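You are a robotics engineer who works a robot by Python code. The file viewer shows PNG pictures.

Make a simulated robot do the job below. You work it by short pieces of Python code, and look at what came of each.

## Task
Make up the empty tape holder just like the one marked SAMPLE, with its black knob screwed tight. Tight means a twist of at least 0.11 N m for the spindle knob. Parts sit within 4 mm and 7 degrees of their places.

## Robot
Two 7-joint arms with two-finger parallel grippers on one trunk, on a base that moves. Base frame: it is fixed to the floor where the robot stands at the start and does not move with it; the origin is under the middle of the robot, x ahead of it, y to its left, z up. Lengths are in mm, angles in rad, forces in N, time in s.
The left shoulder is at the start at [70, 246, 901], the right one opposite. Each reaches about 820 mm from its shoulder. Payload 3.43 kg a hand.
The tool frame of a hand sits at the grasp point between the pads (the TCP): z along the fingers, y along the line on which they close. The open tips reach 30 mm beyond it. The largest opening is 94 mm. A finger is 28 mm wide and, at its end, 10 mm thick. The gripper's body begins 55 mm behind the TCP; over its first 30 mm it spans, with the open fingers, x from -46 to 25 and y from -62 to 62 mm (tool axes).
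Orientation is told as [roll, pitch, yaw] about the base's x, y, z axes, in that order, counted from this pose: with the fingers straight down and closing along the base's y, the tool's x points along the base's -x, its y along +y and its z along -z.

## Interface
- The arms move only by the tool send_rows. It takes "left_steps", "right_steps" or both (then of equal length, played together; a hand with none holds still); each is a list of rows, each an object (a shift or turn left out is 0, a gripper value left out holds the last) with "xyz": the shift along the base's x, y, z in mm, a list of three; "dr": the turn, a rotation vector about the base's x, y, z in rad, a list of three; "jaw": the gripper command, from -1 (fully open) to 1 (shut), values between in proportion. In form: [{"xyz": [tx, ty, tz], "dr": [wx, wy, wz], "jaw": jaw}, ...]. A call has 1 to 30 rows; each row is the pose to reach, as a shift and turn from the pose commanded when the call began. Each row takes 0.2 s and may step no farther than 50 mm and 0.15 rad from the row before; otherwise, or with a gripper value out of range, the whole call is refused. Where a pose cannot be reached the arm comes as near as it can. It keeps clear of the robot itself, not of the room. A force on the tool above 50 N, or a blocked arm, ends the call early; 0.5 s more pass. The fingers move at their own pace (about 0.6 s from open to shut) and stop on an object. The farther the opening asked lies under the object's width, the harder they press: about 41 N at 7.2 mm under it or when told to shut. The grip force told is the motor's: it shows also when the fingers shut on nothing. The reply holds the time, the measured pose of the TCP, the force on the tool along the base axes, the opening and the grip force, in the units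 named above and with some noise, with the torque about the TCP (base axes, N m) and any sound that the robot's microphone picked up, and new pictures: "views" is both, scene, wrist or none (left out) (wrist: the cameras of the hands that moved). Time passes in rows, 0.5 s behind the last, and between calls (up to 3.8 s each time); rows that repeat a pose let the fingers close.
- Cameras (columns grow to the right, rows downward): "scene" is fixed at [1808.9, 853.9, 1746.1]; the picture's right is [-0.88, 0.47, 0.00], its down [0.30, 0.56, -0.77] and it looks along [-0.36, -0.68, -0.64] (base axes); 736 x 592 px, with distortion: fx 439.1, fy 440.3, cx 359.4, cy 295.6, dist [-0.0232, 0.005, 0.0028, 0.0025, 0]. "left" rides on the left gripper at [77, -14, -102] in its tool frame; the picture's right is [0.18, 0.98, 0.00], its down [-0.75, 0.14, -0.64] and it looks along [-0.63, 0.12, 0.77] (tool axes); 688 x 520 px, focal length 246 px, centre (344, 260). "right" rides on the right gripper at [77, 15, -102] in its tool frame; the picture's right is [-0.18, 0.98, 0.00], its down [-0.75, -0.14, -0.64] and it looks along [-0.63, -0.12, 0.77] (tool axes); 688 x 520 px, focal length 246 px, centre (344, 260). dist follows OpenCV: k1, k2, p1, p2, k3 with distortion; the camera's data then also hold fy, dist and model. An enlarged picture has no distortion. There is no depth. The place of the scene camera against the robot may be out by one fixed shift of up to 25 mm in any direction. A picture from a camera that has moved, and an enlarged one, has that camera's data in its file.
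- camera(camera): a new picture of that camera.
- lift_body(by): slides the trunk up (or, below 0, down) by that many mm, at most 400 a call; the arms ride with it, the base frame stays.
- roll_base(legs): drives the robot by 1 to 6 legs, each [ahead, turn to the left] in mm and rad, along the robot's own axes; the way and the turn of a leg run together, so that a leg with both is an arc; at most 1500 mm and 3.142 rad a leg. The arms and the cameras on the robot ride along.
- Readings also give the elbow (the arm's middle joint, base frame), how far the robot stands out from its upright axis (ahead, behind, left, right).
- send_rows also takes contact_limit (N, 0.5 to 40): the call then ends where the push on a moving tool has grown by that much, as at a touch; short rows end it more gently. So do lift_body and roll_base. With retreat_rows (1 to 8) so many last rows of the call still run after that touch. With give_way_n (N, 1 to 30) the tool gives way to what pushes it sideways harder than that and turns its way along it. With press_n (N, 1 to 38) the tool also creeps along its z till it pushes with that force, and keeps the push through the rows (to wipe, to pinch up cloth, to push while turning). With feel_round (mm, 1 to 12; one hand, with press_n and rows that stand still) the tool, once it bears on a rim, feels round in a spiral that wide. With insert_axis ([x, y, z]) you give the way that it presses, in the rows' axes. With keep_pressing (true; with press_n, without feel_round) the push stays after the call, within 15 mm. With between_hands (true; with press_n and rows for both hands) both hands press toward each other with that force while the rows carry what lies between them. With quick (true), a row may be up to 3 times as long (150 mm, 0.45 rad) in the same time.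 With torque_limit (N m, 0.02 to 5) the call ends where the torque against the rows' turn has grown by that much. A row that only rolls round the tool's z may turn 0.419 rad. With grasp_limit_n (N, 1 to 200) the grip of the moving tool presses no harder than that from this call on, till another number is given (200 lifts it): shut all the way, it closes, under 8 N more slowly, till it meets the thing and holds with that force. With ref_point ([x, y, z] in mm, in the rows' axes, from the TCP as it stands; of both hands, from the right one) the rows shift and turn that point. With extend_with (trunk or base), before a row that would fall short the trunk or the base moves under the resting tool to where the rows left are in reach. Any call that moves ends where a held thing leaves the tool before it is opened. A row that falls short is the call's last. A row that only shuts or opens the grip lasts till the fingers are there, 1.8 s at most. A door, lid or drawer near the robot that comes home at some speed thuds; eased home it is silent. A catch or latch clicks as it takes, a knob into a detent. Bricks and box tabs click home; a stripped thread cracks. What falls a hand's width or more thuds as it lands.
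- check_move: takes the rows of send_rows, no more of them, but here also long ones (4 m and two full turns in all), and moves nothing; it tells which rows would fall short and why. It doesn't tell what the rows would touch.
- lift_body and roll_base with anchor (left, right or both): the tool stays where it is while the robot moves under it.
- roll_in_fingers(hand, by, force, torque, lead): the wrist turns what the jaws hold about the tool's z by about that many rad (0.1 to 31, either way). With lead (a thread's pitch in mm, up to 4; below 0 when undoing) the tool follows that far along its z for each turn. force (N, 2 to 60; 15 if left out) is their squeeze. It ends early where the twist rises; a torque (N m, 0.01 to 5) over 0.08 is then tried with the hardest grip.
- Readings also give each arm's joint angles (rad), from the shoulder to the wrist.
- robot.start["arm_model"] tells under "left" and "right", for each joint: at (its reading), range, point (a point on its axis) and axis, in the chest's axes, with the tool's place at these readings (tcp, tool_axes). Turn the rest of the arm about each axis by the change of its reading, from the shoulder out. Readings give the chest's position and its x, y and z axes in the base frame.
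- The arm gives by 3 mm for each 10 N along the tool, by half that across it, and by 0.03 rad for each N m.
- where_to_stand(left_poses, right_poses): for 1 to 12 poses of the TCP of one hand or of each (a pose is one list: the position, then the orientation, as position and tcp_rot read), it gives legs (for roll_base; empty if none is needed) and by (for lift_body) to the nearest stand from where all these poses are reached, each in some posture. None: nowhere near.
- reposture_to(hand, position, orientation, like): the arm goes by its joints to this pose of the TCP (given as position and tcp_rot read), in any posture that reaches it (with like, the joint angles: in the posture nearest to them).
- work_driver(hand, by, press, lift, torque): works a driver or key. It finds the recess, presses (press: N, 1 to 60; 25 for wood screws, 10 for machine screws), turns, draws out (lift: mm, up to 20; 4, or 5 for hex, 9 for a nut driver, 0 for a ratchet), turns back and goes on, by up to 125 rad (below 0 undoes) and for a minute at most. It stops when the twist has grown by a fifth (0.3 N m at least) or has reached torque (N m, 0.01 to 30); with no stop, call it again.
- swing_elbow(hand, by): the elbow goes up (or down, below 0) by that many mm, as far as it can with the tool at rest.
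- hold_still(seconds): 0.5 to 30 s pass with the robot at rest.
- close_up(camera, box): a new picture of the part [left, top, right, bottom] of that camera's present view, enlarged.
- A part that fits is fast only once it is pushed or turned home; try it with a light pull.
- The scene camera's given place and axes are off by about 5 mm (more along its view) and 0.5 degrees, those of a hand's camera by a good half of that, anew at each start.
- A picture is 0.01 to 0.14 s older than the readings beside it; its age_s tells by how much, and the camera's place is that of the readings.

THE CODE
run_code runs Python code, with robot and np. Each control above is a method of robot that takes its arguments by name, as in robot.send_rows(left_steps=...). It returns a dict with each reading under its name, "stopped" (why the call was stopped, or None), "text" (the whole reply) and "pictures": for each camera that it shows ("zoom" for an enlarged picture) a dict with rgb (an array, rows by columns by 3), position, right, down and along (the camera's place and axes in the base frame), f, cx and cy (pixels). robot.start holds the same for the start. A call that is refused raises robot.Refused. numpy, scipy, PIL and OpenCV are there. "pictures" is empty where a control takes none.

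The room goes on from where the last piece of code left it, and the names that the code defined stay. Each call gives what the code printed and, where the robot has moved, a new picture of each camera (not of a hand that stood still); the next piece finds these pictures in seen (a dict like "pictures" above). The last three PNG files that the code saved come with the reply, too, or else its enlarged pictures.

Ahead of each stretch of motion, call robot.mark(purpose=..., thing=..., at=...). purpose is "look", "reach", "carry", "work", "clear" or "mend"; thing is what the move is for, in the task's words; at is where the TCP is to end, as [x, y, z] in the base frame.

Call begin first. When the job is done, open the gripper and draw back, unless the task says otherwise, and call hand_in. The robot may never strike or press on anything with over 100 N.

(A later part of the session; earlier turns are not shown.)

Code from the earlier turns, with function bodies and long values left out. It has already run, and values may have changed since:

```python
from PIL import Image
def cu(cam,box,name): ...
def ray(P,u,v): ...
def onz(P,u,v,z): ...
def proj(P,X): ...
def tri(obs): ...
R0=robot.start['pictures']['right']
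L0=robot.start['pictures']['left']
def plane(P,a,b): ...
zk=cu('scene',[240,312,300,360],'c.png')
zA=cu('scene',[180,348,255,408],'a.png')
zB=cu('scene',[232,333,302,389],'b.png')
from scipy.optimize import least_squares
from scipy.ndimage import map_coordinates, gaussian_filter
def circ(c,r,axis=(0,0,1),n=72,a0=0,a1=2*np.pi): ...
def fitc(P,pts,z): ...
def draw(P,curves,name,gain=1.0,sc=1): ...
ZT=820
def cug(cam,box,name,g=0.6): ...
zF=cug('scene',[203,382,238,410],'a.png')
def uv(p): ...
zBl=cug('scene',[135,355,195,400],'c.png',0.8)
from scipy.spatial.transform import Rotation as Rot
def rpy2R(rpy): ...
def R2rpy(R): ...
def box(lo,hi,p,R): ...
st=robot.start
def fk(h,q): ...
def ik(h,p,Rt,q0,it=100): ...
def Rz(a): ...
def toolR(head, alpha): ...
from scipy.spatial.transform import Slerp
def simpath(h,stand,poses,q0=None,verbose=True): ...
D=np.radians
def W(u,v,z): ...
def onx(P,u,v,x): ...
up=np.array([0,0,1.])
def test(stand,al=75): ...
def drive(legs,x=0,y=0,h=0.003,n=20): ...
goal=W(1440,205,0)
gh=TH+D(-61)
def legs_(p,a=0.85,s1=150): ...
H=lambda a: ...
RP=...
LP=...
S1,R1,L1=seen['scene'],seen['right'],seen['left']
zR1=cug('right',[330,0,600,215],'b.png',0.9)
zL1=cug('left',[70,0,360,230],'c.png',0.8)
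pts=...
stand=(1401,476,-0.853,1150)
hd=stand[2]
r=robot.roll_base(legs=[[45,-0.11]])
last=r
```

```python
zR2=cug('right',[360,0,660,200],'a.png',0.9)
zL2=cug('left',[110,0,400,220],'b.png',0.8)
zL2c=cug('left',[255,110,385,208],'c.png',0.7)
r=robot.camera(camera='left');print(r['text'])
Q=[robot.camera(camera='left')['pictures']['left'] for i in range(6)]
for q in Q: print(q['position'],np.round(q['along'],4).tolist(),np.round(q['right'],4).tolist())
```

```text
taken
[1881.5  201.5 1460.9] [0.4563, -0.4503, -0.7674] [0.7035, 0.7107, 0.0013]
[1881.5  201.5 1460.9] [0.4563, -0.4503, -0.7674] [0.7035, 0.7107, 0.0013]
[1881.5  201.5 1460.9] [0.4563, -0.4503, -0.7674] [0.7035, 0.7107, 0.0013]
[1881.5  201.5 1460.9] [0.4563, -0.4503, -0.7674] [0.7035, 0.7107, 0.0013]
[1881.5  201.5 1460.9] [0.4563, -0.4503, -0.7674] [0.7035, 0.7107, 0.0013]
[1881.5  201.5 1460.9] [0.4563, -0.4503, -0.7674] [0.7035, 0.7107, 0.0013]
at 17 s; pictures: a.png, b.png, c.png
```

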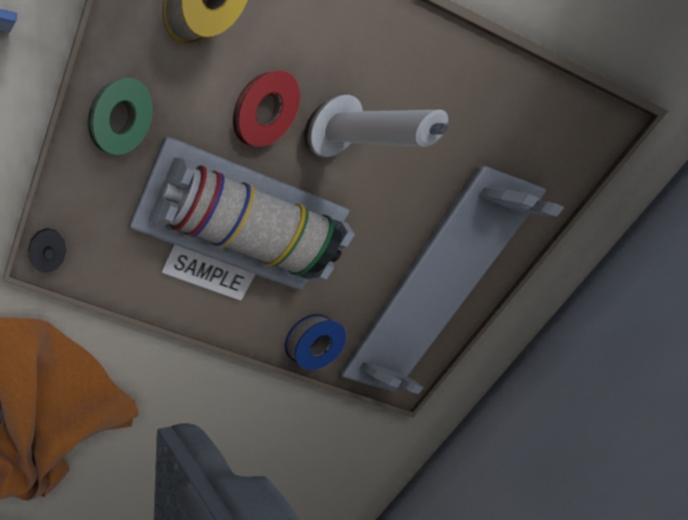

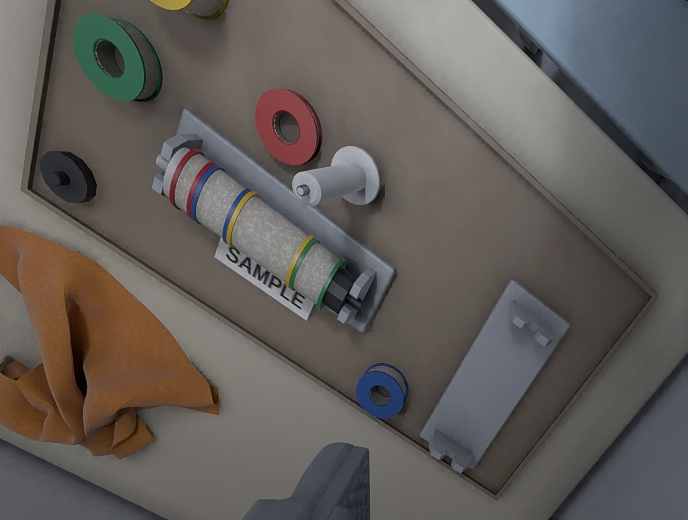

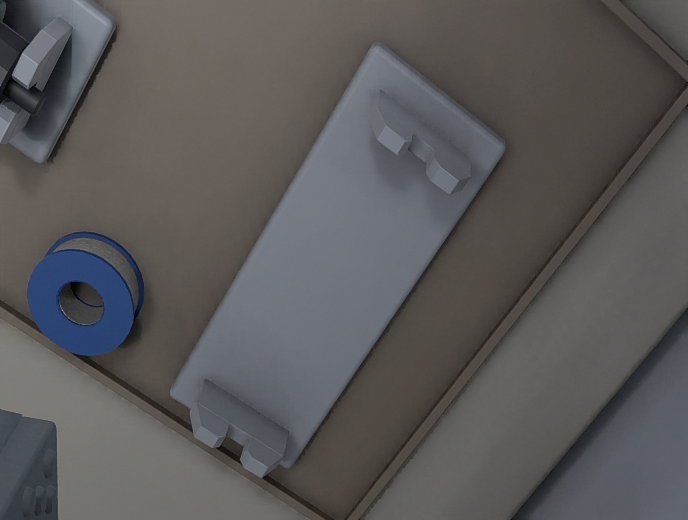

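```python
pts2={'green':((122,117),(108,60),(zB,427,182)),'red':((269,109),(286,127),(zA,594,334)),'blue':((321,346),(380,395),(zBl,322,237)),'stud':((442,128),(300,190),(zA,272,84)),'tray3':((666,112),(657,297),None),'tray2':((4,280),(21,189),(zk,329,95))}
for n,(a,b,c) in pts2.items():
    X,e=tri([(zR2,*a),(zL2,*b)])
    print(n,X,np.round(e,1), (onz(*c,X[2])-X) if c else '')
MS={'left':[],'right':[]}
def addmount(h,r,P):
    p=np.array(r[h+'_position']);R=rpy2R(r[h+'_tcp_rot'])
    MS[h].append((R.T@(P['position']-p),R.T@np.stack([P['right'],P['down'],P['along']],1)))
for h in ('left','right'):
    addmount(h,st,st['pictures'][h]);addmount(h,last,seen[h])
addmount('left',{'left_position':[1938.7,244.3,1360.9],'left_tcp_rot':[0,0,-0.851]},L1)
addmount('right',{'right_position':[1571.2,-83.7,1361.1],'right_tcp_rot':[-0.001,-0.002,-0.852]},R1)
for h in MS: print(h,[m[0] for m in MS[h]])
def mount(h):
    return np.mean([m[0] for m in MS[h]],0), Rot.from_matrix([m[1] for m in MS[h]]).mean().as_matrix()
def campose(h,P=None):
    if P is None: P=robot.camera(camera=h)['pictures'][h]
    t,Rm=mount(h);Rc=Rot.from_matrix(np.stack([P['right'],P['down'],P['along']],1)).as_matrix()
    R=Rc@Rm.T;return P['position']-R@t,R
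CMD={h:campose(h) for h in ('left','right')}
JAW={'left':-1.,'right':-1.}
def jaw_of(gap): return float(np.clip(1-2*gap/94.,-1,1))
def plan(h,way,step=42,rstep=0.135,n=None,ease=True,smooth=0):
    # way: list of (pos,R,gap or None); returns absolute poses
    P=[CMD[h][0]]+[np.array(w[0],float) for w in way];Rs=[CMD[h][1]]+[w[1] for w in way]
    J=[JAW[h]]
    for w in way: J.append(J[-1] if len(w)<3 or w[2] is None else jaw_of(w[2]))
    c=[max(np.linalg.norm(P[i+1]-P[i])/step,Rot.from_matrix(Rs[i+1]@Rs[i].T).magnitude()/rstep,1e-3) for i in range(len(way))]
    T=np.r_[0,np.cumsum(c)]
    if n is None: n=int(np.ceil(T[-1]+(1.0 if ease else 0)))
    w=np.ones(n)
    if ease and n>2: w[0]=0.55;w[-1]=0.45
    s=np.minimum(np.cumsum(w)/w.sum()*T[-1],T[-1]);P=np.array(P)
    pp=np.stack([np.interp(s,T,P[:,k]) for k in range(3)],1)
    for _ in range(smooth):
        e=np.vstack([P[0],pp]);pp[:-1]=0.25*e[:-2]+0.5*e[1:-1]+0.25*e[2:]
    RR=Slerp(T,Rot.from_matrix(Rs))(s).as_matrix()
    return list(zip(pp,RR,np.interp(s,T,J)))
def torows(h,poses,base=None):
    p0,R0_=base or CMD[h];rows=[];j0=JAW[h]
    for p,R,j in poses:
        d={'xyz':[float(x) for x in p-p0],'dr':[float(x) for x in Rot.from_matrix(R@R0_.T).as_rotvec()]}
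        if abs(j-j0)>1e-6: d['jaw']=float(j);j0=j
        rows.append(d)
    return rows
def show(r,hs):
    print('t',r['clock'],'stopped',r['stopped'],{k:r[k] for k in r if k not in robot.start})
    for h in hs:
        p,R=campose(h)
        print(h,'pos',p,'cmd-err',p-CMD[h][0],'rot-err',np.round(Rot.from_matrix(R@CMD[h][1].T).as_rotvec(),3).tolist(),'F',r[h+'_wrist_force'],'T',r[h+'_ft_torque'],'gap',r[h+'_finger_gap'],'grip',r[h+'_grasp_force'],'q',r[h+'_joint angles'],'elbow',r[h+'_elbow'],'chest',r['chest position'])
def run(plans,**kw):
    global last
    n=max(len(v) for v in plans.values())
    for h in plans: plans[h]=plans[h]+[plans[h][-1]]*(n-len(plans[h]))
    for i in range(0,n,30):
        r=robot.send_rows(**{h+'_steps':torows(h,v[i:i+30]) for h,v in plans.items()},**kw);last=r
        for h,v in plans.items():
            p,R,j=v[i:i+30][-1];CMD[h]=(np.array(p),R);JAW[h]=j
        for h in ('left','right'):
            if h+'_position' in r: addmount(h,r,robot.camera(camera=h)['pictures'][h])
        if r['stopped']:
            for h in plans: CMD[h]=campose(h)
            break
    show(r,plans.keys());return r
def check(plans):
    r=robot.check_move(**{h+'_steps':torows(h,v if len(v)<=30 else [v[int(i)] for i in np.linspace(0,len(v)-1,30)]) for h,v in plans.items()});print(r['text'])
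print(CMD)
```

```text
green [1617.5   -9.5  855.6] [0. 0.] [10.  12.4  0. ]
red [1728.2   46.6  841.9] [0.5 0.5] [ 8.9 11.7  0. ]
blue [1906.   -75.2  853.6] [0.2 0.2] [ 9.5 14.   0. ]
stud [1785.8   59.6  983.5] [0.1 0.1] [ 9.1 12.3  0. ]
tray3 [2041.1  184.5  830.7] [0.4 0.4] 
tray2 [1585.4 -156.9  834.7] [0.9 0.9] [10.7 10.6  0. ]
left [array([  77.9,  -13.4, -101.2]), array([  77. ,  -14.4, -101.5]), array([  77.3,  -14. , -101.4])]
right [array([  79.8,   12.8, -100.2]), array([  78.4,   13.1, -102. ]), array([  76.3,   11.4, -100.6])]
{'left': (array([1937.1,  146. , 1359.4]), array([[-0.6,  0.8,  0. ],
       [ 0.8,  0.6,  0. ],
       [ 0. ,  0. , -1. ]])), 'right': (array([1534.7, -137.5, 1360. ]), array([[-0.6,  0.8, -0. ],
       [ 0.8,  0.6,  0. ],
       [ 0. , -0. , -1. ]]))}
at 17 s; pictures: none, as the robot has not moved
```

```python
ZF=825.5
OBJ=dict(red=np.array([1727.8,46.4]),blue=np.array([1906,-75.4]),green=np.array([1617.2,-9.4]),yel=np.array([1633.3,73.9]),sp=np.array([1785.4,59.3]),knob=np.array([1611,-120.5]))
A=D(27)
Rred=toolR(H(-42),A)
def tcp_for(pt,R,t): return np.array(pt,float)-R@np.array(t,float)
g_red=tcp_for([*OBJ['red'],ZF+15.3],Rred,[0,0,22]);print(g_red)
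pre=g_red-Rred[:,2]*60+up*10
p0,R0c=CMD['right']
h0=np.arctan2(R0c[1,0],R0c[0,0]);h1=H(-42)+2*np.pi;print(h0,h1)
way=[]
for s in np.linspace(0,1,7)[1:]:
    c=np.array([1620,60,1130.])
    p=(1-s)**2*p0+2*s*(1-s)*c+s*s*pre
    way.append((p,toolR(h0+(h1-h0)*s,A*s*s),94+(60-94)*min(1,s*3)))
pl=plan('right',way,rstep=0.14);print(len(pl))
check({'right':pl})
stand=(1429.4,440.5,-0.965,1151)
simpath('right',stand,[(str(i),w[0],w[1]) for i,w in enumerate(way)])
```

```text
[1719.4   51.8  860.4]
2.177085155331882 5.710147021341967
27
right hand would fall short: row 24, 25, 26, 27 (row 24: the arm would meet the robot's body; short by 2.0 mm and 0.733 rad; another posture of the arm reaches the last pose; with extend_with the robot looks for a place from which the rows are in reach)
right 0 err 0.0 0.000 [2.82, 0.15, 0.4, 1.23, 0.43, -2.06, 0.42] elbow [1306.3  127.7 1415.5] ext 544
right 1 err 0.3 0.000 [2.79, 0.23, 0.59, 1.52, 0.16, -1.81, -0.04] elbow [1295.4  115.4 1411.3] ext 494
right 2 err 0.2 0.000 [2.66, 0.24, 0.77, 1.69, -0.13, -1.61, -0.44] elbow [1311.    90.9 1395.4] ext 459
right 3 err 0.0 0.000 [2.51, 0.22, 0.9, 1.83, -0.5, -1.42, -0.8] elbow [1338.9   66.8 1371.4] ext 429
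right 4 err 0.0 0.000 [2.33, 0.2, 0.94, 1.95, -0.98, -1.19, -1.11] elbow [1363.3   41.7 1338.1] ext 401
right 5 err 0.0 0.000 [2.13, 0.25, 0.9, 2.02, -1.58, -0.91, -1.43] elbow [1371.     7.4 1286.8] ext 384
at 17 s; pictures: scene
```

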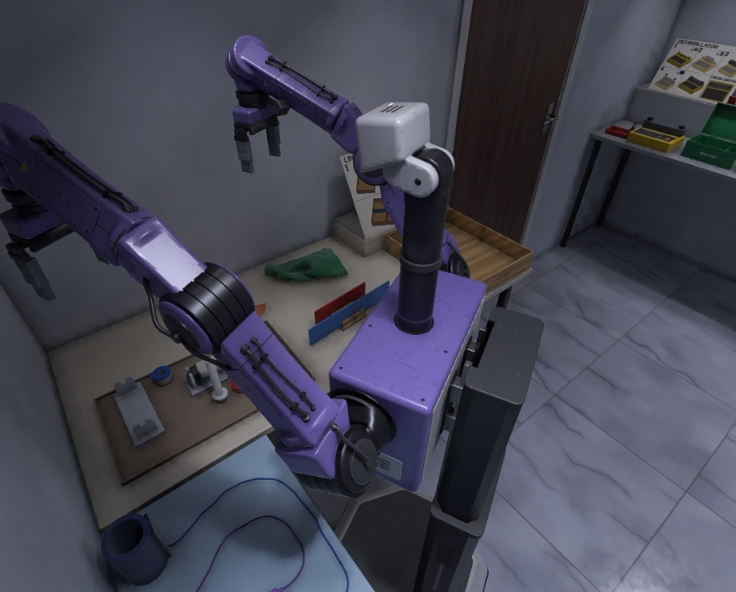

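```python
def mk(c,ey,et,hh=-42,AA=A,goalp=None):
    way=[];gp=pre if goalp is None else goalp
    for s in np.linspace(0,1,9)[1:]:
        p=(1-s)**2*p0+2*s*(1-s)*np.array(c,float)+s*s*gp
        way.append((p,toolR(h0+(H(hh)+2*np.pi-h0)*ey(s),AA*et(s)),94+(60-94)*min(1,s*3)))
    return plan('right',way,rstep=0.14)
for nm,args in dict(a=([1620,-100,1130],lambda s:s,lambda s:s*s),b=([1620,-100,1130],lambda s:1-(1-s)**2,lambda s:s*s),c=([1620,-100,1000],lambda s:s,lambda s:s**4),d=([1620,-100,1130],lambda s:s,lambda s:0),e=([1620,-100,1130],lambda s:min(1,s*1.5),lambda s:max(0,3*s-2)),f=([1750,-100,1130],lambda s:s,lambda s:s**3,-52)).items():
    pl=mk(*args);print(nm,len(pl));check({'right':pl})
```

```text
a 27
right hand would fall short: row 24, 25, 26, 27 (row 24: the arm would meet the robot's body; short by 2.0 mm and 0.646 rad; another posture of the arm reaches the last pose; with extend_with the robot looks for a place from which the rows are in reach)
b 29
right hand would fall short: row 24, 25, 26, 27, 28, 29 (row 24: the arm would meet the robot's body; short by 2.0 mm and 0.471 rad; another posture of the arm reaches the last pose; with extend_with the robot looks for a place from which the rows are in reach)
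c 27
right hand would fall short: row 24, 25, 26, 27 (row 24: the arm would meet the robot's body; short by 2.0 mm and 0.733 rad; another posture of the arm reaches the last pose; with extend_with the robot looks for a place from which the rows are in reach)
d 27
right hand would fall short: row 24, 25, 26, 27 (row 24: the arm would meet the robot's body; short by 3.0 mm and 0.89 rad; another posture of the arm reaches the last pose; with extend_with the robot looks for a place from which the rows are in reach)
e 30
right hand would fall short: row 24, 25, 26, 27, 28, 29, 30 (row 24: the arm would meet the robot's body; short by 1.0 mm and 0.541 rad; another posture of the arm reaches the last pose; with extend_with the robot looks for a place from which the rows are in reach)
f 26
right hand would fall short: row 24, 25, 26 (row 24: the arm would meet the robot's body; short by 3.0 mm and 0.873 rad; another posture of the arm reaches the last pose; with extend_with the robot looks for a place from which the rows are in reach)
at 17 s; pictures: scene
```

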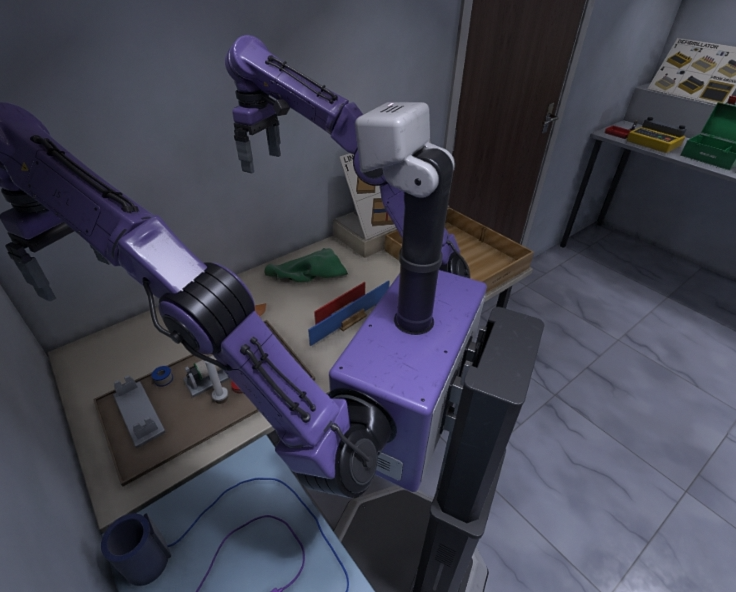

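```python
def torows(h,poses,base=None):
    p0,R0_=base or CMD[h];rows=[];j0=JAW[h];prev=np.zeros(3)
    for p,R,j in poses:
        w=Rot.from_matrix(R@R0_.T).as_rotvec();a=np.linalg.norm(w)
        if a>1e-6:
            w2=w*(a-2*np.pi)/a
            if np.linalg.norm(w2-prev)<np.linalg.norm(w-prev): w=w2
        prev=w
        d={'xyz':[float(x) for x in p-p0],'dr':[float(x) for x in w]}
        if abs(j-j0)>1e-6: d['jaw']=float(j);j0=j
        rows.append(d)
    return rows
pl=mk([1600,0,1130],lambda s:s,lambda s:s*s);check({'right':pl})
```

```text
every row is in reach
at 17 s; pictures: scene
```

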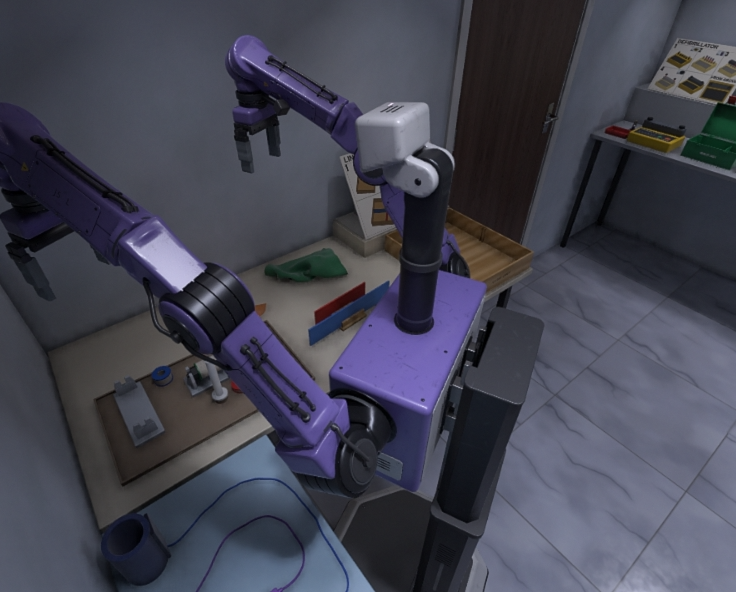

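```python
robot.mark(purpose="reach",thing="red tape roll",at=g_red.tolist())
r=run({'right':pl})
```

```text
t 22.9 stopped None {"right joints allow a turn about the tool's z of": [4.363, -1.571]}
right pos [1693.8   66.6  923.9] cmd-err [-2.7 -0.   0.1] rot-err [0.001, 0.002, -0.005] F [-0.5, 0.4, 0.5] T [0.01, 0.0, 0.01] gap 60.5 grip 0.1 q [2.126, 0.246, 0.909, 2.019, -1.569, -0.92, -1.422] elbow [1369.2, 7.4, 1288.0] chest [1428.6, 439.4, 1151.3]
at 23 s; pictures: scene, right
```

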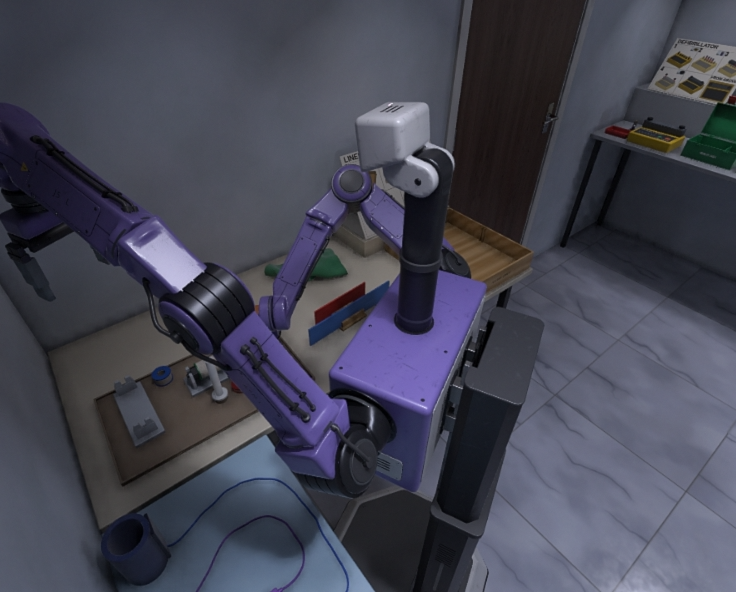

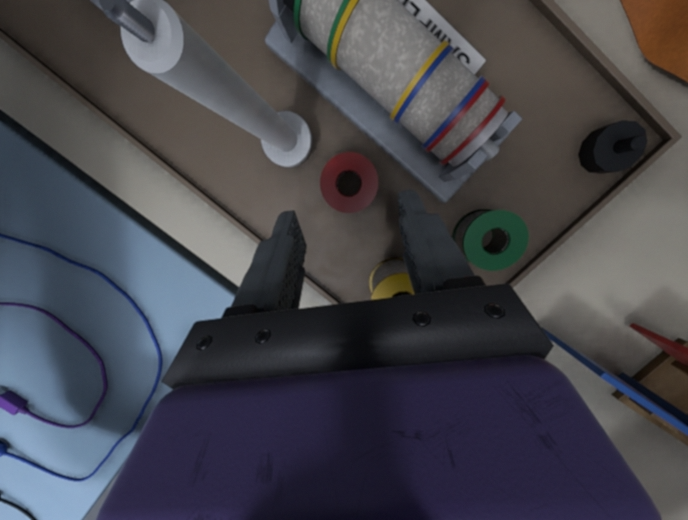

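```python
def fingers(h,gap,pose=None):
    p,R=pose or campose(h);g=gap/2
    return [box((-13,g,2),(13,g+10,30),p,R),box((-13,-g-10,2),(13,-g,30),p,R)]
HT=dict(red=16.5,blue=28,green=28,yel=53)
def model(skip=()):
    C=[]
    for k,hh in HT.items():
        if k in skip: continue
        C+= [circ([*OBJ[k],ZF+hh],24),circ([*OBJ[k],ZF+hh],10.4)]
    s=OBJ['sp'];C+=[circ([*s,ZF+21],20),circ([*s,ZF+146],9.3),circ([*s,ZF+158],3)]
    if 'knob' not in skip: C+=[circ([*OBJ['knob'],ZF+14],18)]
    return C
zR3=robot.close_up(camera='right',box=[240,95,460,260])['pictures']['zoom']
draw(zR3,model()+fingers('right',60.5),'a.png',1.6,2)
R3=seen['right']
draw(R3,model(),'b.png',1.3,2)
zL3=robot.close_up(camera='left',box=[130,0,290,120])['pictures']['zoom']
draw(zL3,model()+fingers('right',60.5),'c.png',1.4,2)
print([m[0] for m in MS['right']],last['right_position'])
```

```text
[array([  79.8,   12.8, -100.2]), array([  78.4,   13.1, -102. ]), array([  76.3,   11.4, -100.6]), array([  77.7,   15.2, -102. ])] [1695.3, 67.9, 923.4]
at 23 s; pictures: a.png, b.png, c.png
```

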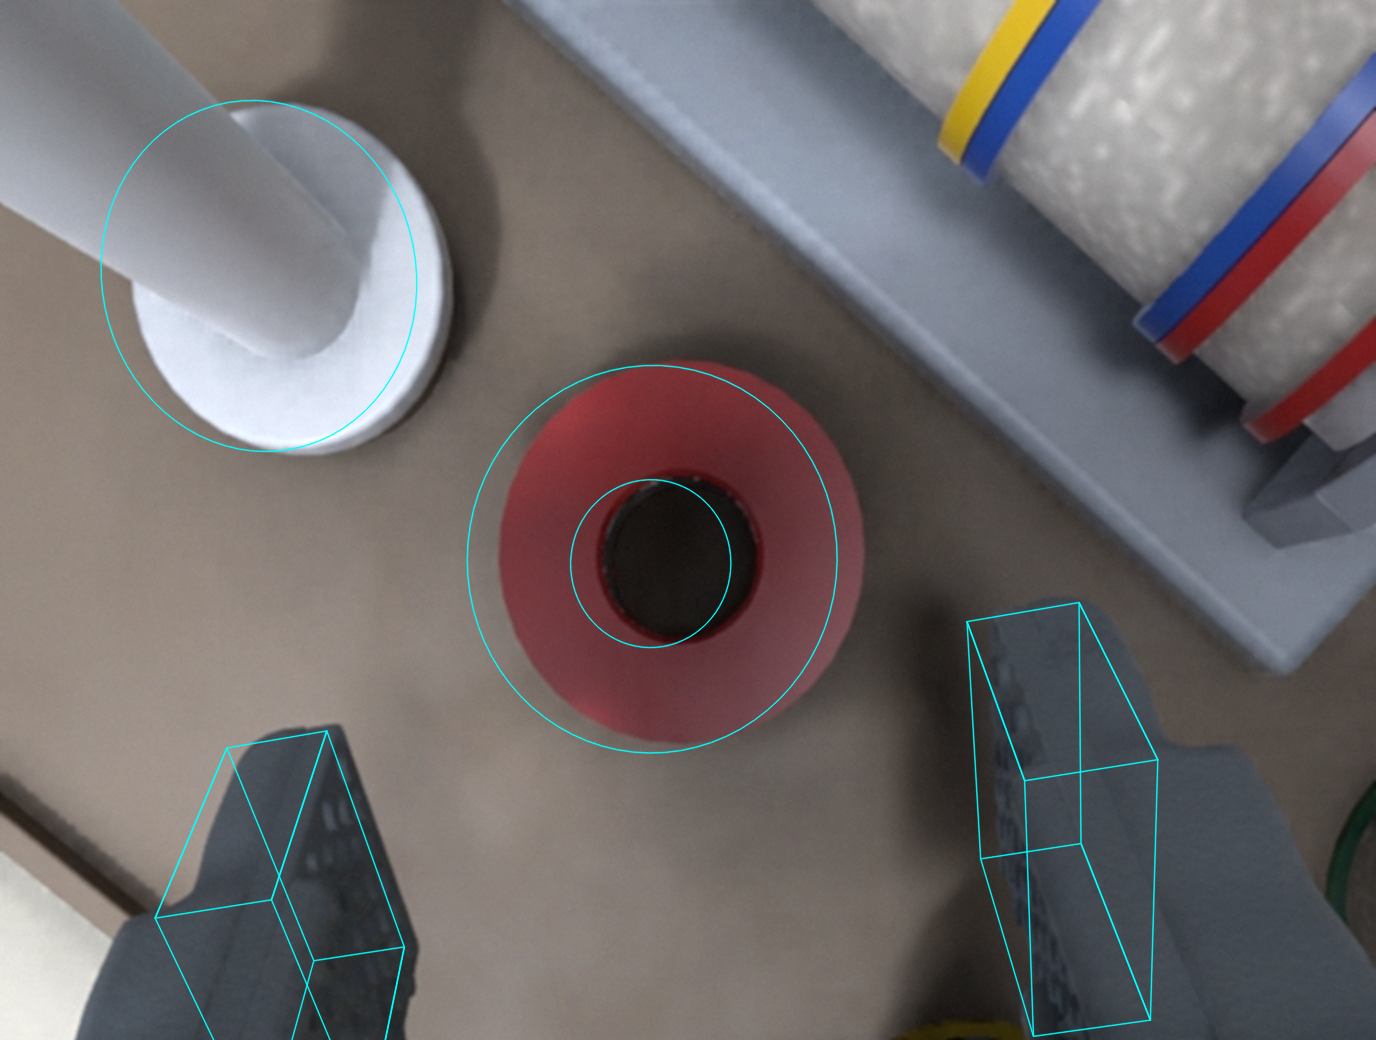

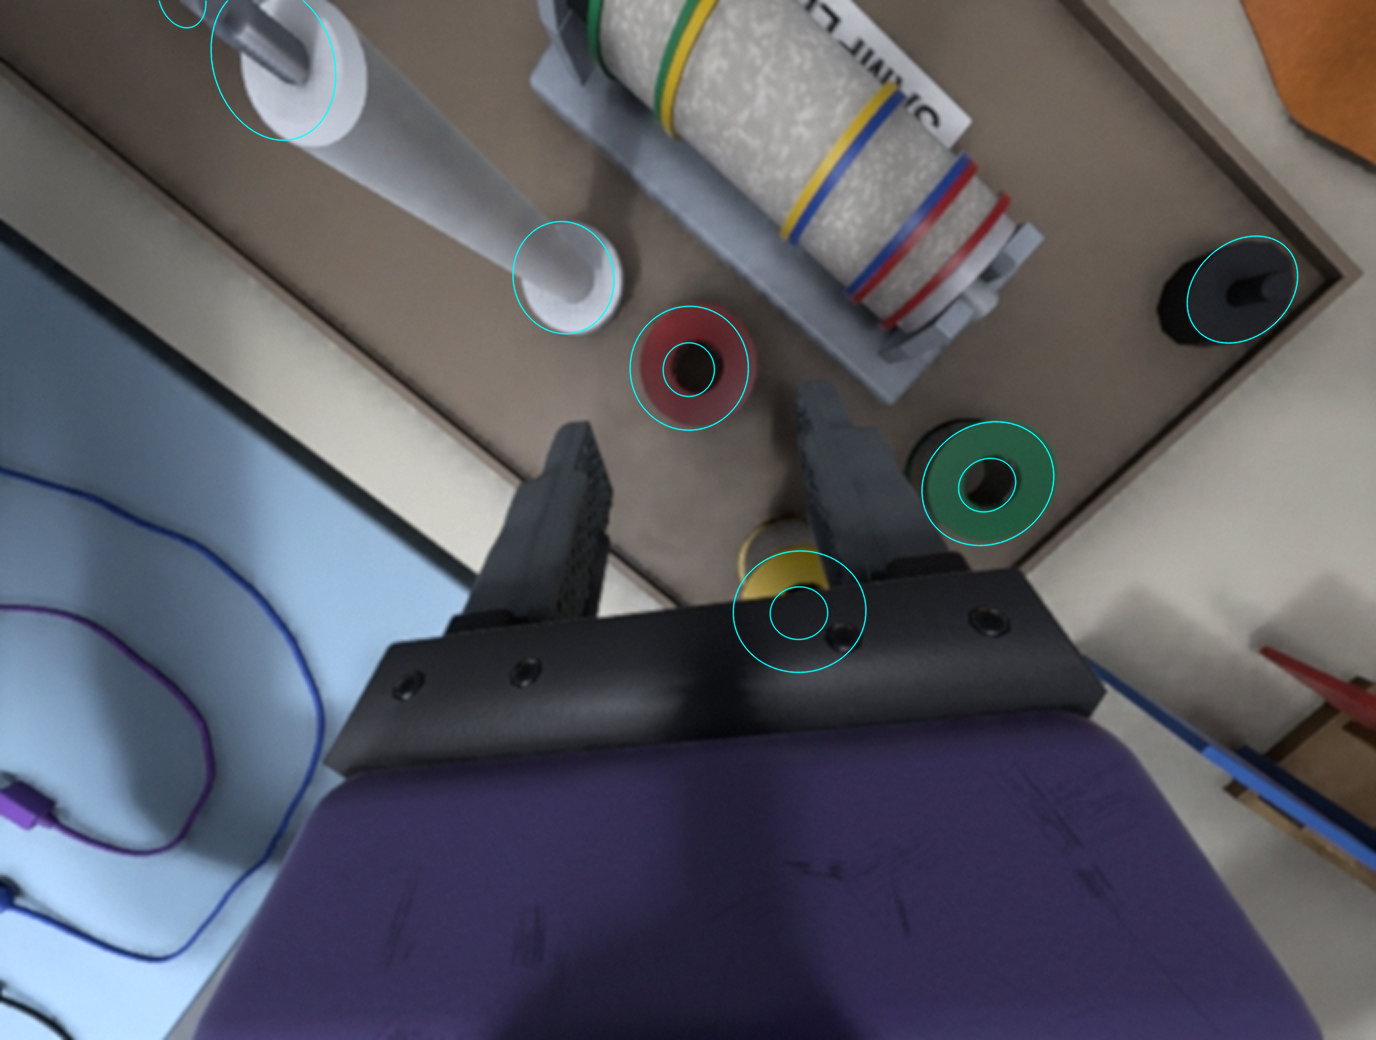

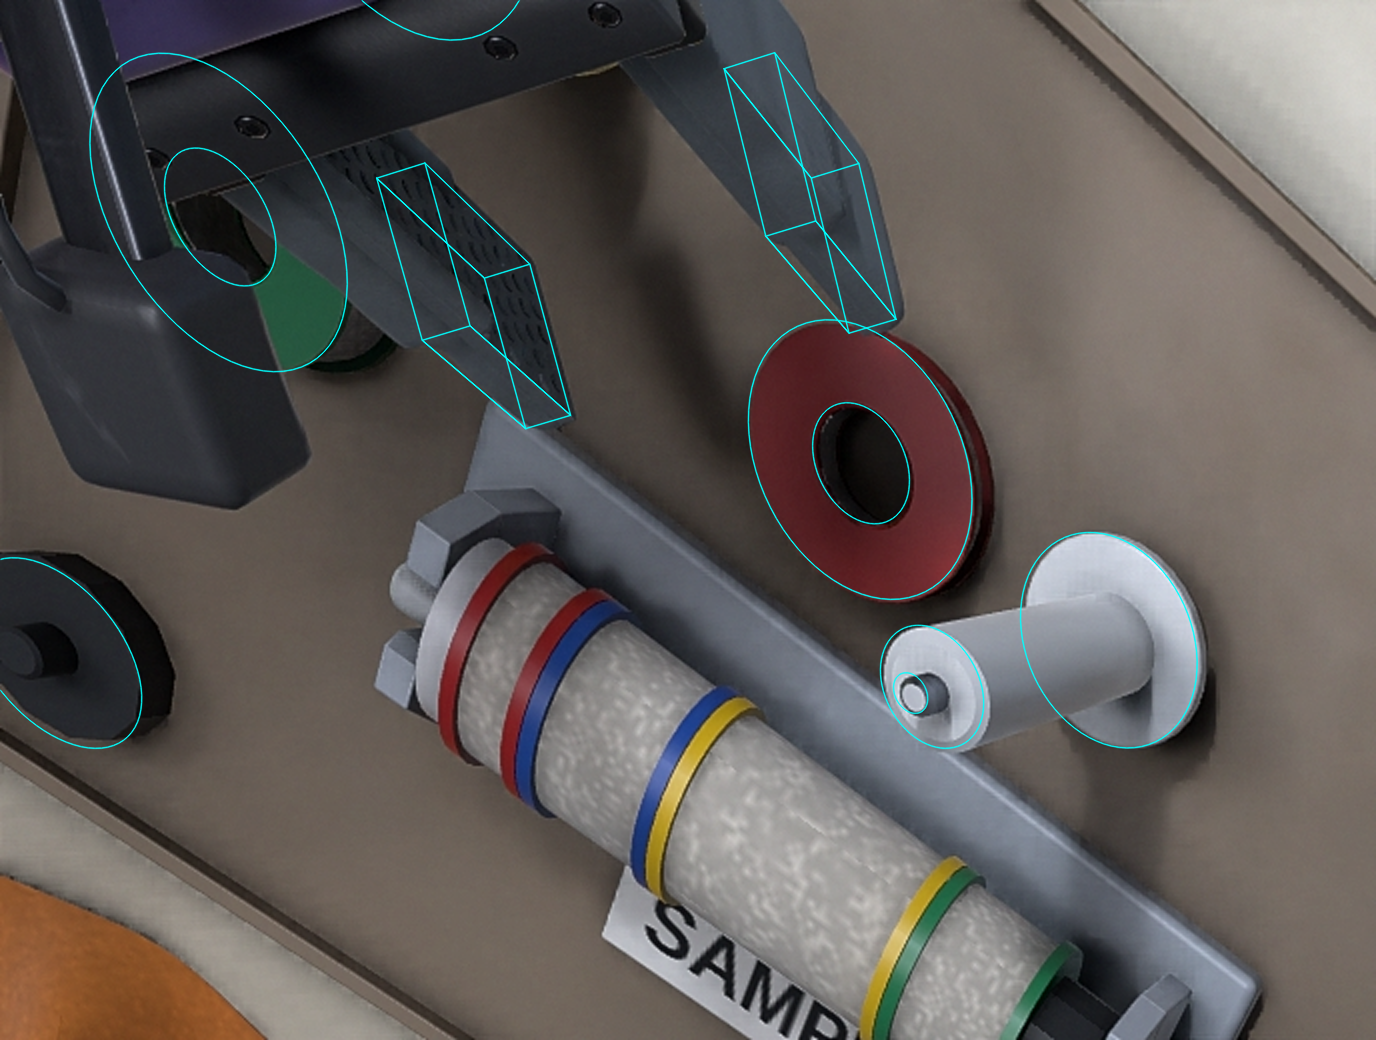

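```python
def edgepts(P,c,r,axis=(0,0,1),win=1.5,n=90,a0=0,a1=2*np.pi,sig=1.0,mode='near'):
    im=gaussian_filter(np.sqrt(P['rgb'].astype(float)/255),(sig,sig,0))
    rs=np.linspace(r-win,r+win,41)
    G=np.stack([proj(P,circ(c,x,axis,n,a0,a1)) for x in rs],1)
    val=np.stack([map_coordinates(im[...,k],[G[...,1],G[...,0]],order=1,mode='nearest') for k in range(3)],-1)
    g=np.linalg.norm(np.gradient(val,axis=1),axis=2)
    i=g.argmax(1);q=G[np.arange(n),i];Hh,Ww=im.shape[:2]
    ok=(i>0)&(i<40)&(q[:,0]>2)&(q[:,0]<Ww-3)&(q[:,1]>2)&(q[:,1]<Hh-3)&(g.max(1)>2.0*np.median(g,1))
    return q[ok]
def refc(P,c,r,win=1.5,**kw):
    c=np.array(c,float)
    for w in (win,win*0.7,min(win*0.5,0.7)):
        q=edgepts(P,c,r,win=w,**kw)
        X=np.array([onz(P,u,v,c[2])[:2] for u,v in q])
        f=least_squares(lambda p:np.linalg.norm(X-p[:2],axis=1)-p[2],[c[0],c[1],r],loss='cauchy',f_scale=0.15)
        c[:2]=f.x[:2];r=f.x[2]
    return c,r,int((np.abs(f.fun)<0.25).sum())
zR3g=robot.close_up(camera='right',box=[440,100,688,288])['pictures']['zoom'];Image.fromarray(np.clip(zR3g['rgb']*2.,0,255).astype(np.uint8)).save('a.png')
zR3s=robot.close_up(camera='right',box=[80,0,220,105])['pictures']['zoom'];Image.fromarray(zR3s['rgb']).save('b.png')
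OBS=[]  # (cam, shot, P, name, uv)
def addroll(cam,shot,P,name,px,z0):
    c=onz(P,*px,z0+HT[name]);c1,r1,n1=refc(P,c,10.5,1.2);c2,r2,n2=refc(P,c1,24,1.0)
    print(cam,shot,name,c1,round(r1,2),n1,c2,round(r2,2),n2)
    OBS.append((cam,shot,P,name,proj(P,(c1+c2)/2)))
for n,(a,b,c) in pts.items():
    if n in HT:
        addroll('right',1,zR1,n,a,ZF);addroll('left',1,zL1,n,b,ZF);addroll('scene',0,c[0],n,c[1:],ZT)
    else:
        OBS+= [('right',1,zR1,n,a),('left',1,zL1,n,b)]+([('scene',0,c[0],n,c[1:])] if c else [])
for n,(a,b,c) in pts2.items():
    if n in HT: addroll('right',2,zR2,n,a,ZF);addroll('left',2,zL2,n,b,ZF)
    else: OBS+= [('right',2,zR2,n,a),('left',2,zL2,n,b)]
addroll('right',3,zR3,'red',(340,277),ZF)
addroll('right',3,zR3g,'green',proj(zR3g,onz(R3,495.5,240.5,ZF+28)),ZF)
```

```text
Traceback (most recent call last):
  File "code26", line 28, in <module>
    addroll('right',1,zR1,n,a,ZF);addroll('left',1,zL1,n,b,ZF);addroll('scene',0,c[0],n,c[1:],ZT)
    ~~~~~~~^^^^^^^^^^^^^^^^^^^^^^
  File "code26", line 23, in addroll
    c=onz(P,*px,z0+HT[name]);c1,r1,n1=refc(P,c,10.5,1.2);c2,r2,n2=refc(P,c1,24,1.0)
                                      ~~~~^^^^^^^^^^^^^^
  File "code26", line 16, in refc
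    f=least_squares(lambda p:np.linalg.norm(X-p[:2],axis=1)-p[2],[c[0],c[1],r],loss='cauchy',f_scale=0.15)
  File "code26", line 16, in <lambda>
    f=least_squares(lambda p:np.linalg.norm(X-p[:2],axis=1)-p[2],[c[0],c[1],r],loss='cauchy',f_scale=0.15)
                                            ~^~~~~~
ValueError: operands could not be broadcast together with shapes (0,) (2,)
at 23 s; pictures: a.png, b.png
```

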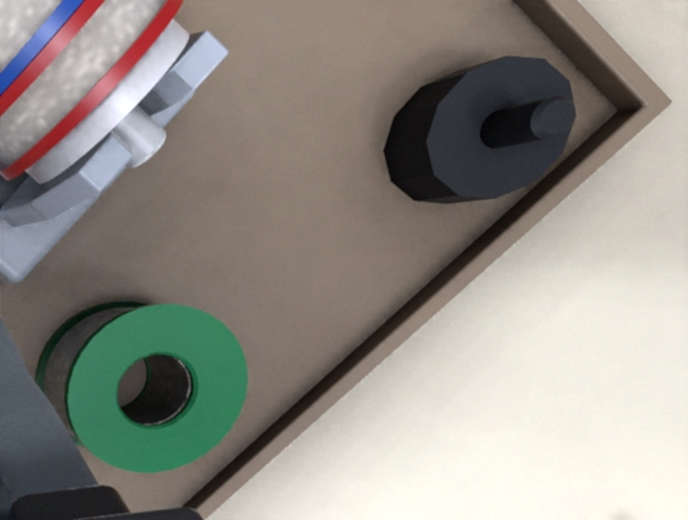

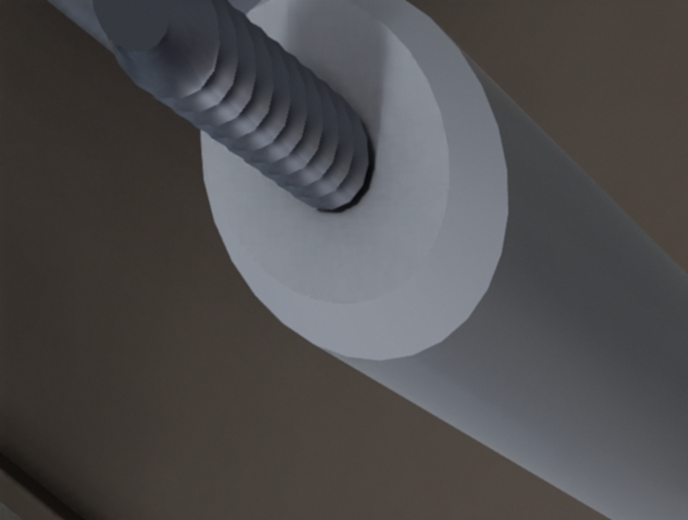

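```python
def edgepts(P,c,r,axis=(0,0,1),win=1.5,n=90,a0=0,a1=2*np.pi,sig=1.0,thr=0.006):
    im=gaussian_filter(np.sqrt(P['rgb'].astype(float)/255),(sig,sig,0))
    rs=np.linspace(r-win,r+win,41)
    G=np.stack([proj(P,circ(c,x,axis,n,a0,a1)) for x in rs],1)
    val=np.stack([map_coordinates(im[...,k],[G[...,1],G[...,0]],order=3,mode='nearest') for k in range(3)],-1)
    g=np.linalg.norm(np.gradient(val,axis=1),axis=2)/np.linalg.norm(G[:,1]-G[:,0],axis=1)[:,None]
    i=g.argmax(1);q=G[np.arange(n),i];Hh,Ww=im.shape[:2]
    ok=(i>0)&(i<40)&(q[:,0]>2)&(q[:,0]<Ww-3)&(q[:,1]>2)&(q[:,1]<Hh-3)&(g.max(1)>thr)
    return q[ok]
OBS=[]
def addroll(cam,shot,P,name,px,z0):
    c=onz(P,*px,z0+HT[name]);c1,r1,n1=refc(P,c,10.5,1.5);c2,r2,n2=refc(P,c,24,1.5)
    print(cam,shot,name,c,c1,round(r1,2),n1,c2,round(r2,2),n2)
    OBS.append((cam,shot,P,name,proj(P,np.median([c,c1,c2],0))))
for n,(a,b,c) in pts.items():
    if n in HT:
        addroll('right',1,zR1,n,a,ZF);addroll('left',1,zL1,n,b,ZF);addroll('scene',0,c[0],n,c[1:],ZT)
    else:
        OBS+= [('right',1,zR1,n,a),('left',1,zL1,n,b)]+([('scene',0,c[0],n,c[1:])] if c else [])
for n,(a,b,c) in pts2.items():
    if n in HT: addroll('right',2,zR2,n,a,ZF);addroll('left',2,zL2,n,b,ZF)
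    else: OBS+= [('right',2,zR2,n,a),('left',2,zL2,n,b)]
addroll('right',3,zR3,'red',(340,277),ZF)
addroll('right',3,zR3g,'green',(158,389),ZF)
OBS+=[('right',3,zR3g,'tray2',(672,101)),('right',3,zR3s,'stud',(131,8)),('left',3,zL3,'stud',(455.5,346)),('left',3,zL3,'red',(430.5,231.5)),
 ('right',3,zR3,'flange',(143,138)),('left',3,zL3,'flange',(556,320)),('scene',0,zF,'flange',(356,254)),
 ('right',3,zR3g,'pin',(551,118)),('scene',0,zk,'pin',(267,168)),('left',2,zL2,'pin',(56,177)),('right',2,zR2,'pin',(47,254))]
FING=[('right',zR3,campose('right',zR3),(170,362),[1,-30.25]),('right',zR3,campose('right',zR3),(494,305),[1,30.25]),
      ('left',L0,campose('left',L0),(265,189),[1,-47]),('left',L0,campose('left',L0),(265,227),[-1,-47]),('left',L0,campose('left',L0),(429,218),[1,47]),('left',L0,campose('left',L0),(412,252),[-1,47]),
      ('right',R0,campose('right',R0),(269,215),[1,-47]),('right',R0,campose('right',R0),(283,248),[-1,-47]),('right',R0,campose('right',R0),(429,187),[1,47]),('right',R0,campose('right',R0),(427,228),[-1,47]),
      ('left',zL3,campose('right',zR3),(286,209),[1,30.25]),('left',zL3,campose('right',zR3),(429,166),[1,-30.25])]
def corr(P,e):
    Q=dict(P);M=np.stack([P['right'],P['down'],P['along']],1);M2=M@Rot.from_rotvec(e[3:]).as_matrix()
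    Q.update(position=P['position']+M@e[:3],right=M2[:,0],down=M2[:,1],along=M2[:,2]);return Q
def bundle():
    global CE,PT
    names=sorted({o[3] for o in OBS});shots=sorted({(o[0],o[1]) for o in OBS});cams=['left','right','scene']
    X0=np.array([tri([(o[2],*o[4]) for o in OBS if o[3]==n])[0] for n in names])
    def un(x): return dict(zip(cams,x[:18].reshape(3,6))),dict(zip(shots,x[18:18+6*len(shots)].reshape(-1,6))),dict(zip(names,x[18+6*len(shots):-1].reshape(-1,3))),x[-1]
    def err(P,X,px):
        o,d=ray(P,*px);v=X-o;e=v-d*(v@d);return np.array([e@P['right'],e@P['down']])
    def res(x):
        ce,se,pt,w=un(x);out=[]
        for c,s,P,n,px in OBS: out+=list(err(corr(P,ce[c]+se[(c,s)]),pt[n],px)/0.5)
        for c,P,(p,R),px,(sx,y) in FING: out+=list(err(corr(P,ce[c]),p+R@[sx*w,y,29.5],px)/0.8)
        for c in cams: out+=list(ce[c]/(np.r_[[15]*3,[0.008]*3] if c=='scene' else np.r_[[2]*3,[0.004]*3]))
        for s in shots: out+=list(se[s]/np.r_[[0.6]*3,[0.001]*3])
        return np.array(out)
    f=least_squares(res,np.r_[np.zeros(18+6*len(shots)),X0.ravel(),13],loss='soft_l1',x_scale='jac')
    CE,se,PT,w=un(f.x);print('rms',np.sqrt((f.fun**2).mean()),'w',w)
    for c in cams: print(c,CE[c][:3],np.round(CE[c][3:],4).tolist())
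    for n in names: print(n,PT[n])
bundle()
```

```text
right 1 yel [1634.8   73.   878.5] [1634.9   73.1  878.5] 9.97 87 [1635.2   73.1  878.5] 24.08 90
left 1 yel [1631.2   74.4  878.5] [1631.1   74.2  878.5] 10.36 62 [1631.    73.9  878.5] 24.12 57
scene 0 yel [1641.2   79.6  873. ] [1641.7   80.1  873. ] 10.23 90 [1641.6   79.3  873. ] 24.1 88
right 1 green [1618.4  -10.3  853.5] [1618.9  -10.1  853.5] 10.52 90 [1619.   -10.   853.5] 24.02 89
left 1 green [1614.4   -9.7  853.5] [1614.6   -9.7  853.5] 10.69 55 [1614.7   -9.7  853.5] 23.93 79
scene 0 green [1625.9   -4.3  848. ] [1626.3   -3.7  848. ] 10.23 71 [1626.1   -4.5  848. ] 24.02 86
right 1 red [1728.6   45.5  842. ] [1729.1   45.3  842. ] 10.2 64 [1729.2   44.9  842. ] 23.89 77
left 1 red [1726.2   46.5  842. ] [1726.3   46.7  842. ] 10.27 67 [1726.4   46.1  842. ] 24.0 70
scene 0 red [1736.7   53.5  836.5] [1737.2   53.7  836.5] 10.24 67 [1737.1   53.   836.5] 24.03 86
right 1 blue [1906.2  -76.   853.5] [1906.1  -76.6  853.5] 9.81 62 [1905.6  -76.6  853.5] 24.29 53
left 1 blue [1905.5  -75.2  853.5] [1904.2  -76.   853.5] 10.0 57 [1904.3  -75.5  853.5] 24.74 39
scene 0 blue [1916.2  -66.9  848. ] [1916.4  -66.4  848. ] 9.53 55 [1916.6  -68.   848. ] 24.03 88
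right 2 green [1617.9   -9.2  853.5] [1618.    -9.3  853.5] 10.52 89 [1618.1   -9.2  853.5] 24.02 81
left 2 green [1616.6  -10.2  853.5] [1616.4   -9.   853.5] 10.8 68 [1616.6   -8.9  853.5] 23.91 84
right 2 red [1728.4   46.2  842. ] [1728.1   46.1  842. ] 10.14 60 [1728.3   45.8  842. ] 23.86 67
left 2 red [1727.9   47.   842. ] [1727.7   47.1  842. ] 10.48 54 [1728.    46.6  842. ] 23.99 75
right 2 blue [1906.2  -75.3  853.5] [1905.1  -75.3  853.5] 10.05 59 [1905.1  -75.8  853.5] 23.91 46
left 2 blue [1905.9  -75.   853.5] [1905.4  -75.1  853.5] 10.04 79 [1905.5  -74.9  853.5] 24.45 50
right 3 red [1726.    42.7  842. ] [1725.9   43.1  842. ] 10.79 69 [1725.8   43.   842. ] 23.61 90
right 3 green [1616.6  -11.9  853.5] [1617.4  -10.9  853.5] 9.75 65 [1616.7  -11.3  853.5] 23.54 89
rms 0.5663427958441886 w 13.221751051438044
left [-1.5 -1.7  1.8] [-0.0007, 0.0008, -0.0016]
right [-1.3  0.8 -0.1] [0.0011, -0.0026, -0.0009]
scene [ -3.  -12.9  10.2] [-0.0045, 0.0069, 0.0052]
blue [1905.   -77.5  849.8]
flange [1784.7   58.3  843.5]
green [1616.2  -10.7  851.8]
pin [1609.2 -120.8  848.8]
red [1726.9   44.8  839.2]
stud [1784.6   58.2  982.1]
tray2 [1583.9 -159.   831.1]
tray3 [2040.4  183.6  827.6]
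yel [1632.3   72.7  876.9]
at 23 s; pictures: none, as the robot has not moved
```

```python
ZF=823.5;HT.update(blue=27.2,green=27.2)
for k in ('red','blue','green','yel'): OBJ[k]=PT[k][:2].copy()
OBJ['sp']=PT['stud'][:2].copy();OBJ['knob']=PT['pin'][:2].copy()
MT={'left':np.array([77.3,-14,-101.5]),'right':np.array([77.3,14.5,-101.6])}
def mount(h): return MT[h], Rot.from_matrix([m[1] for m in MS[h]]).mean().as_matrix()
def meas(h):
    p,R=campose(h);return 0.6*p+0.4*np.array(last[h+'_position']),R
def sync(h): CMD[h]=meas(h)
def zoom(cam,box): return corr(robot.close_up(camera=cam,box=[int(round(b)) for b in box])['pictures']['zoom'],CE[cam])
def zoomat(cam,X,halfmm):
    P=corr(robot.camera(camera=cam)['pictures'][cam],CE[cam]);c=proj(P,X);d=(np.array(X)-P['position'])@P['along'];s=halfmm*P['f']/d
    Hh,Ww=P['rgb'].shape[:2]
    return zoom(cam,[max(0,c[0]-s*1.3),max(0,c[1]-s),min(Ww,c[0]+s*1.3),min(Hh,c[1]+s)])
print(CMD['right'][0],meas('right')[0]);sync('right')
g_red=tcp_for([*OBJ['red'],ZF+15.3],Rred,[0,0,22.3])
robot.mark(purpose="reach",thing="red tape roll",at=g_red.tolist())
r=run({'right':plan('right',[(g_red+up*20-Rred[:,2]*10,Rred),(g_red,Rred)],step=14,smooth=1)})
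z=zoom('right',[240,110,460,275]);draw(z,model()+fingers('right',60.5),'a.png',1.8,1)
z=zoom('left',[150,0,290,105]);draw(z,model()+fingers('right',60.5),'b.png',1.4,1)
```

```text
[1696.5   66.6  923.9] [1695.3   67.5  923.7]
t 24.8 stopped None {"right joints allow a turn about the tool's z of": [4.538, -1.571]}
right pos [1718.5   50.7  860.2] cmd-err [0.1 0.4 1.6] rot-err [-0.006, -0.001, 0.003] F [-1.1, 0.2, 7.0] T [-0.28, 0.04, -0.03] gap 60.5 grip 0.0 q [1.948, 0.159, 0.848, 1.845, -1.73, -0.848, -1.412] elbow [1404.5, 3.2, 1238.4] chest [1427.6, 441.9, 1152.6]
at 25 s; pictures: scene, right, a.png, b.png
```

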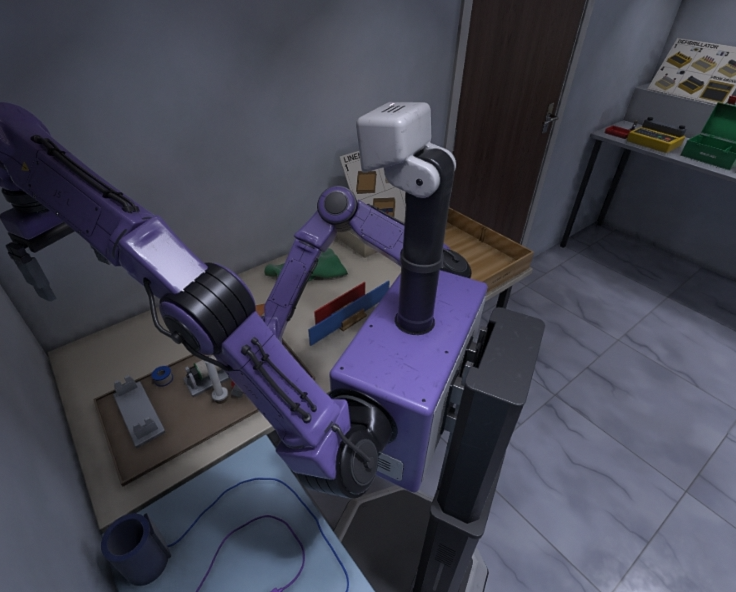

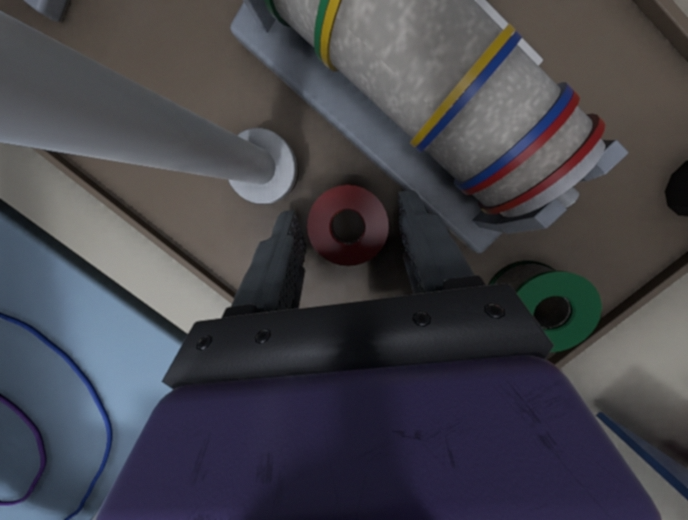

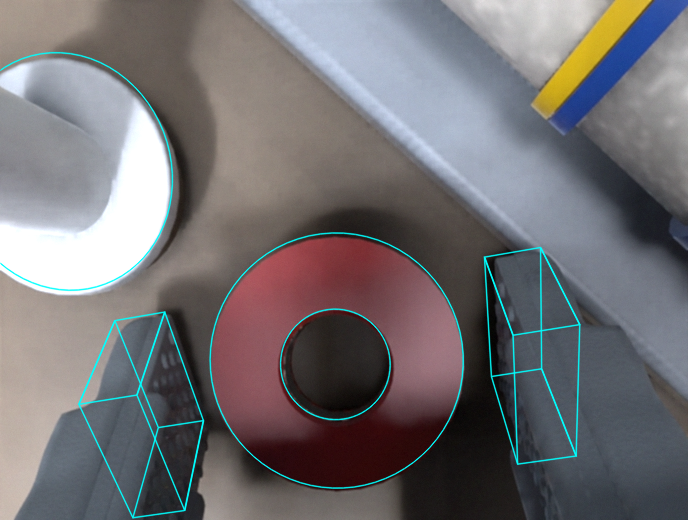

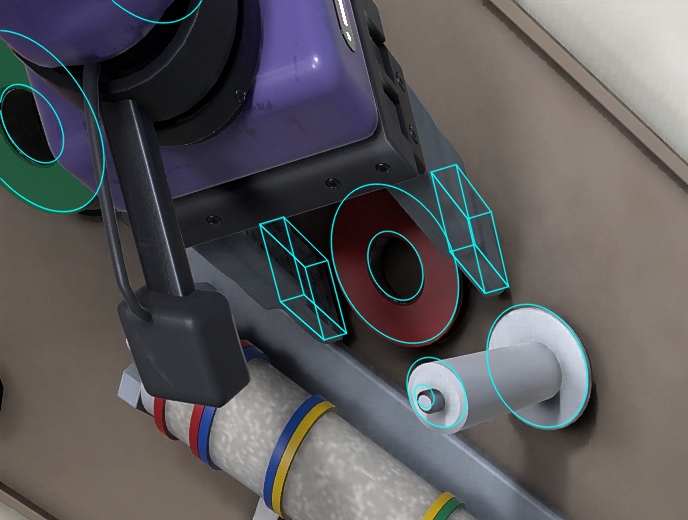

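```python
z=zoom('right',[370,160,470,250]);draw(z,[],'a.png',2.2,1)
P=corr(seen['right'],CE['right'])
p,R=meas('right')
print('base edge',uv(onz(P,231,29,ZF+8)),uv(onz(P,479,252,ZF+8)))
for c in ([14,40,30],[-14,40,30],[0,40,30],[16,44,2]): X=p+R@c;print(c,uv(X),X[2]-ZF,X-p)
z=zoom('left',[195,45,245,83]);draw(z,[],'b.png',2,1)
z=zoom('scene',[205,360,265,408]);draw(z,[],'c.png',1.8,1)
```

```text
base edge [1829.1 -273.3] [1639. -269.]
[14, 40, 30] [1697.8 -271.6] 16.854445247185595 [  0.4 -47.9 -20.1]
[-14, 40, 30] [1679.2 -255.1] 4.0465567683720565 [-20.6 -34.5 -32.9]
[0, 40, 30] [1688.5 -263.3] 10.450501007778826 [-10.1 -41.2 -26.5]
[16, 44, 2] [1686.9 -267.2] 42.684714719235785 [-11.  -45.2   5.7]
at 25 s; pictures: a.png, b.png, c.png
```

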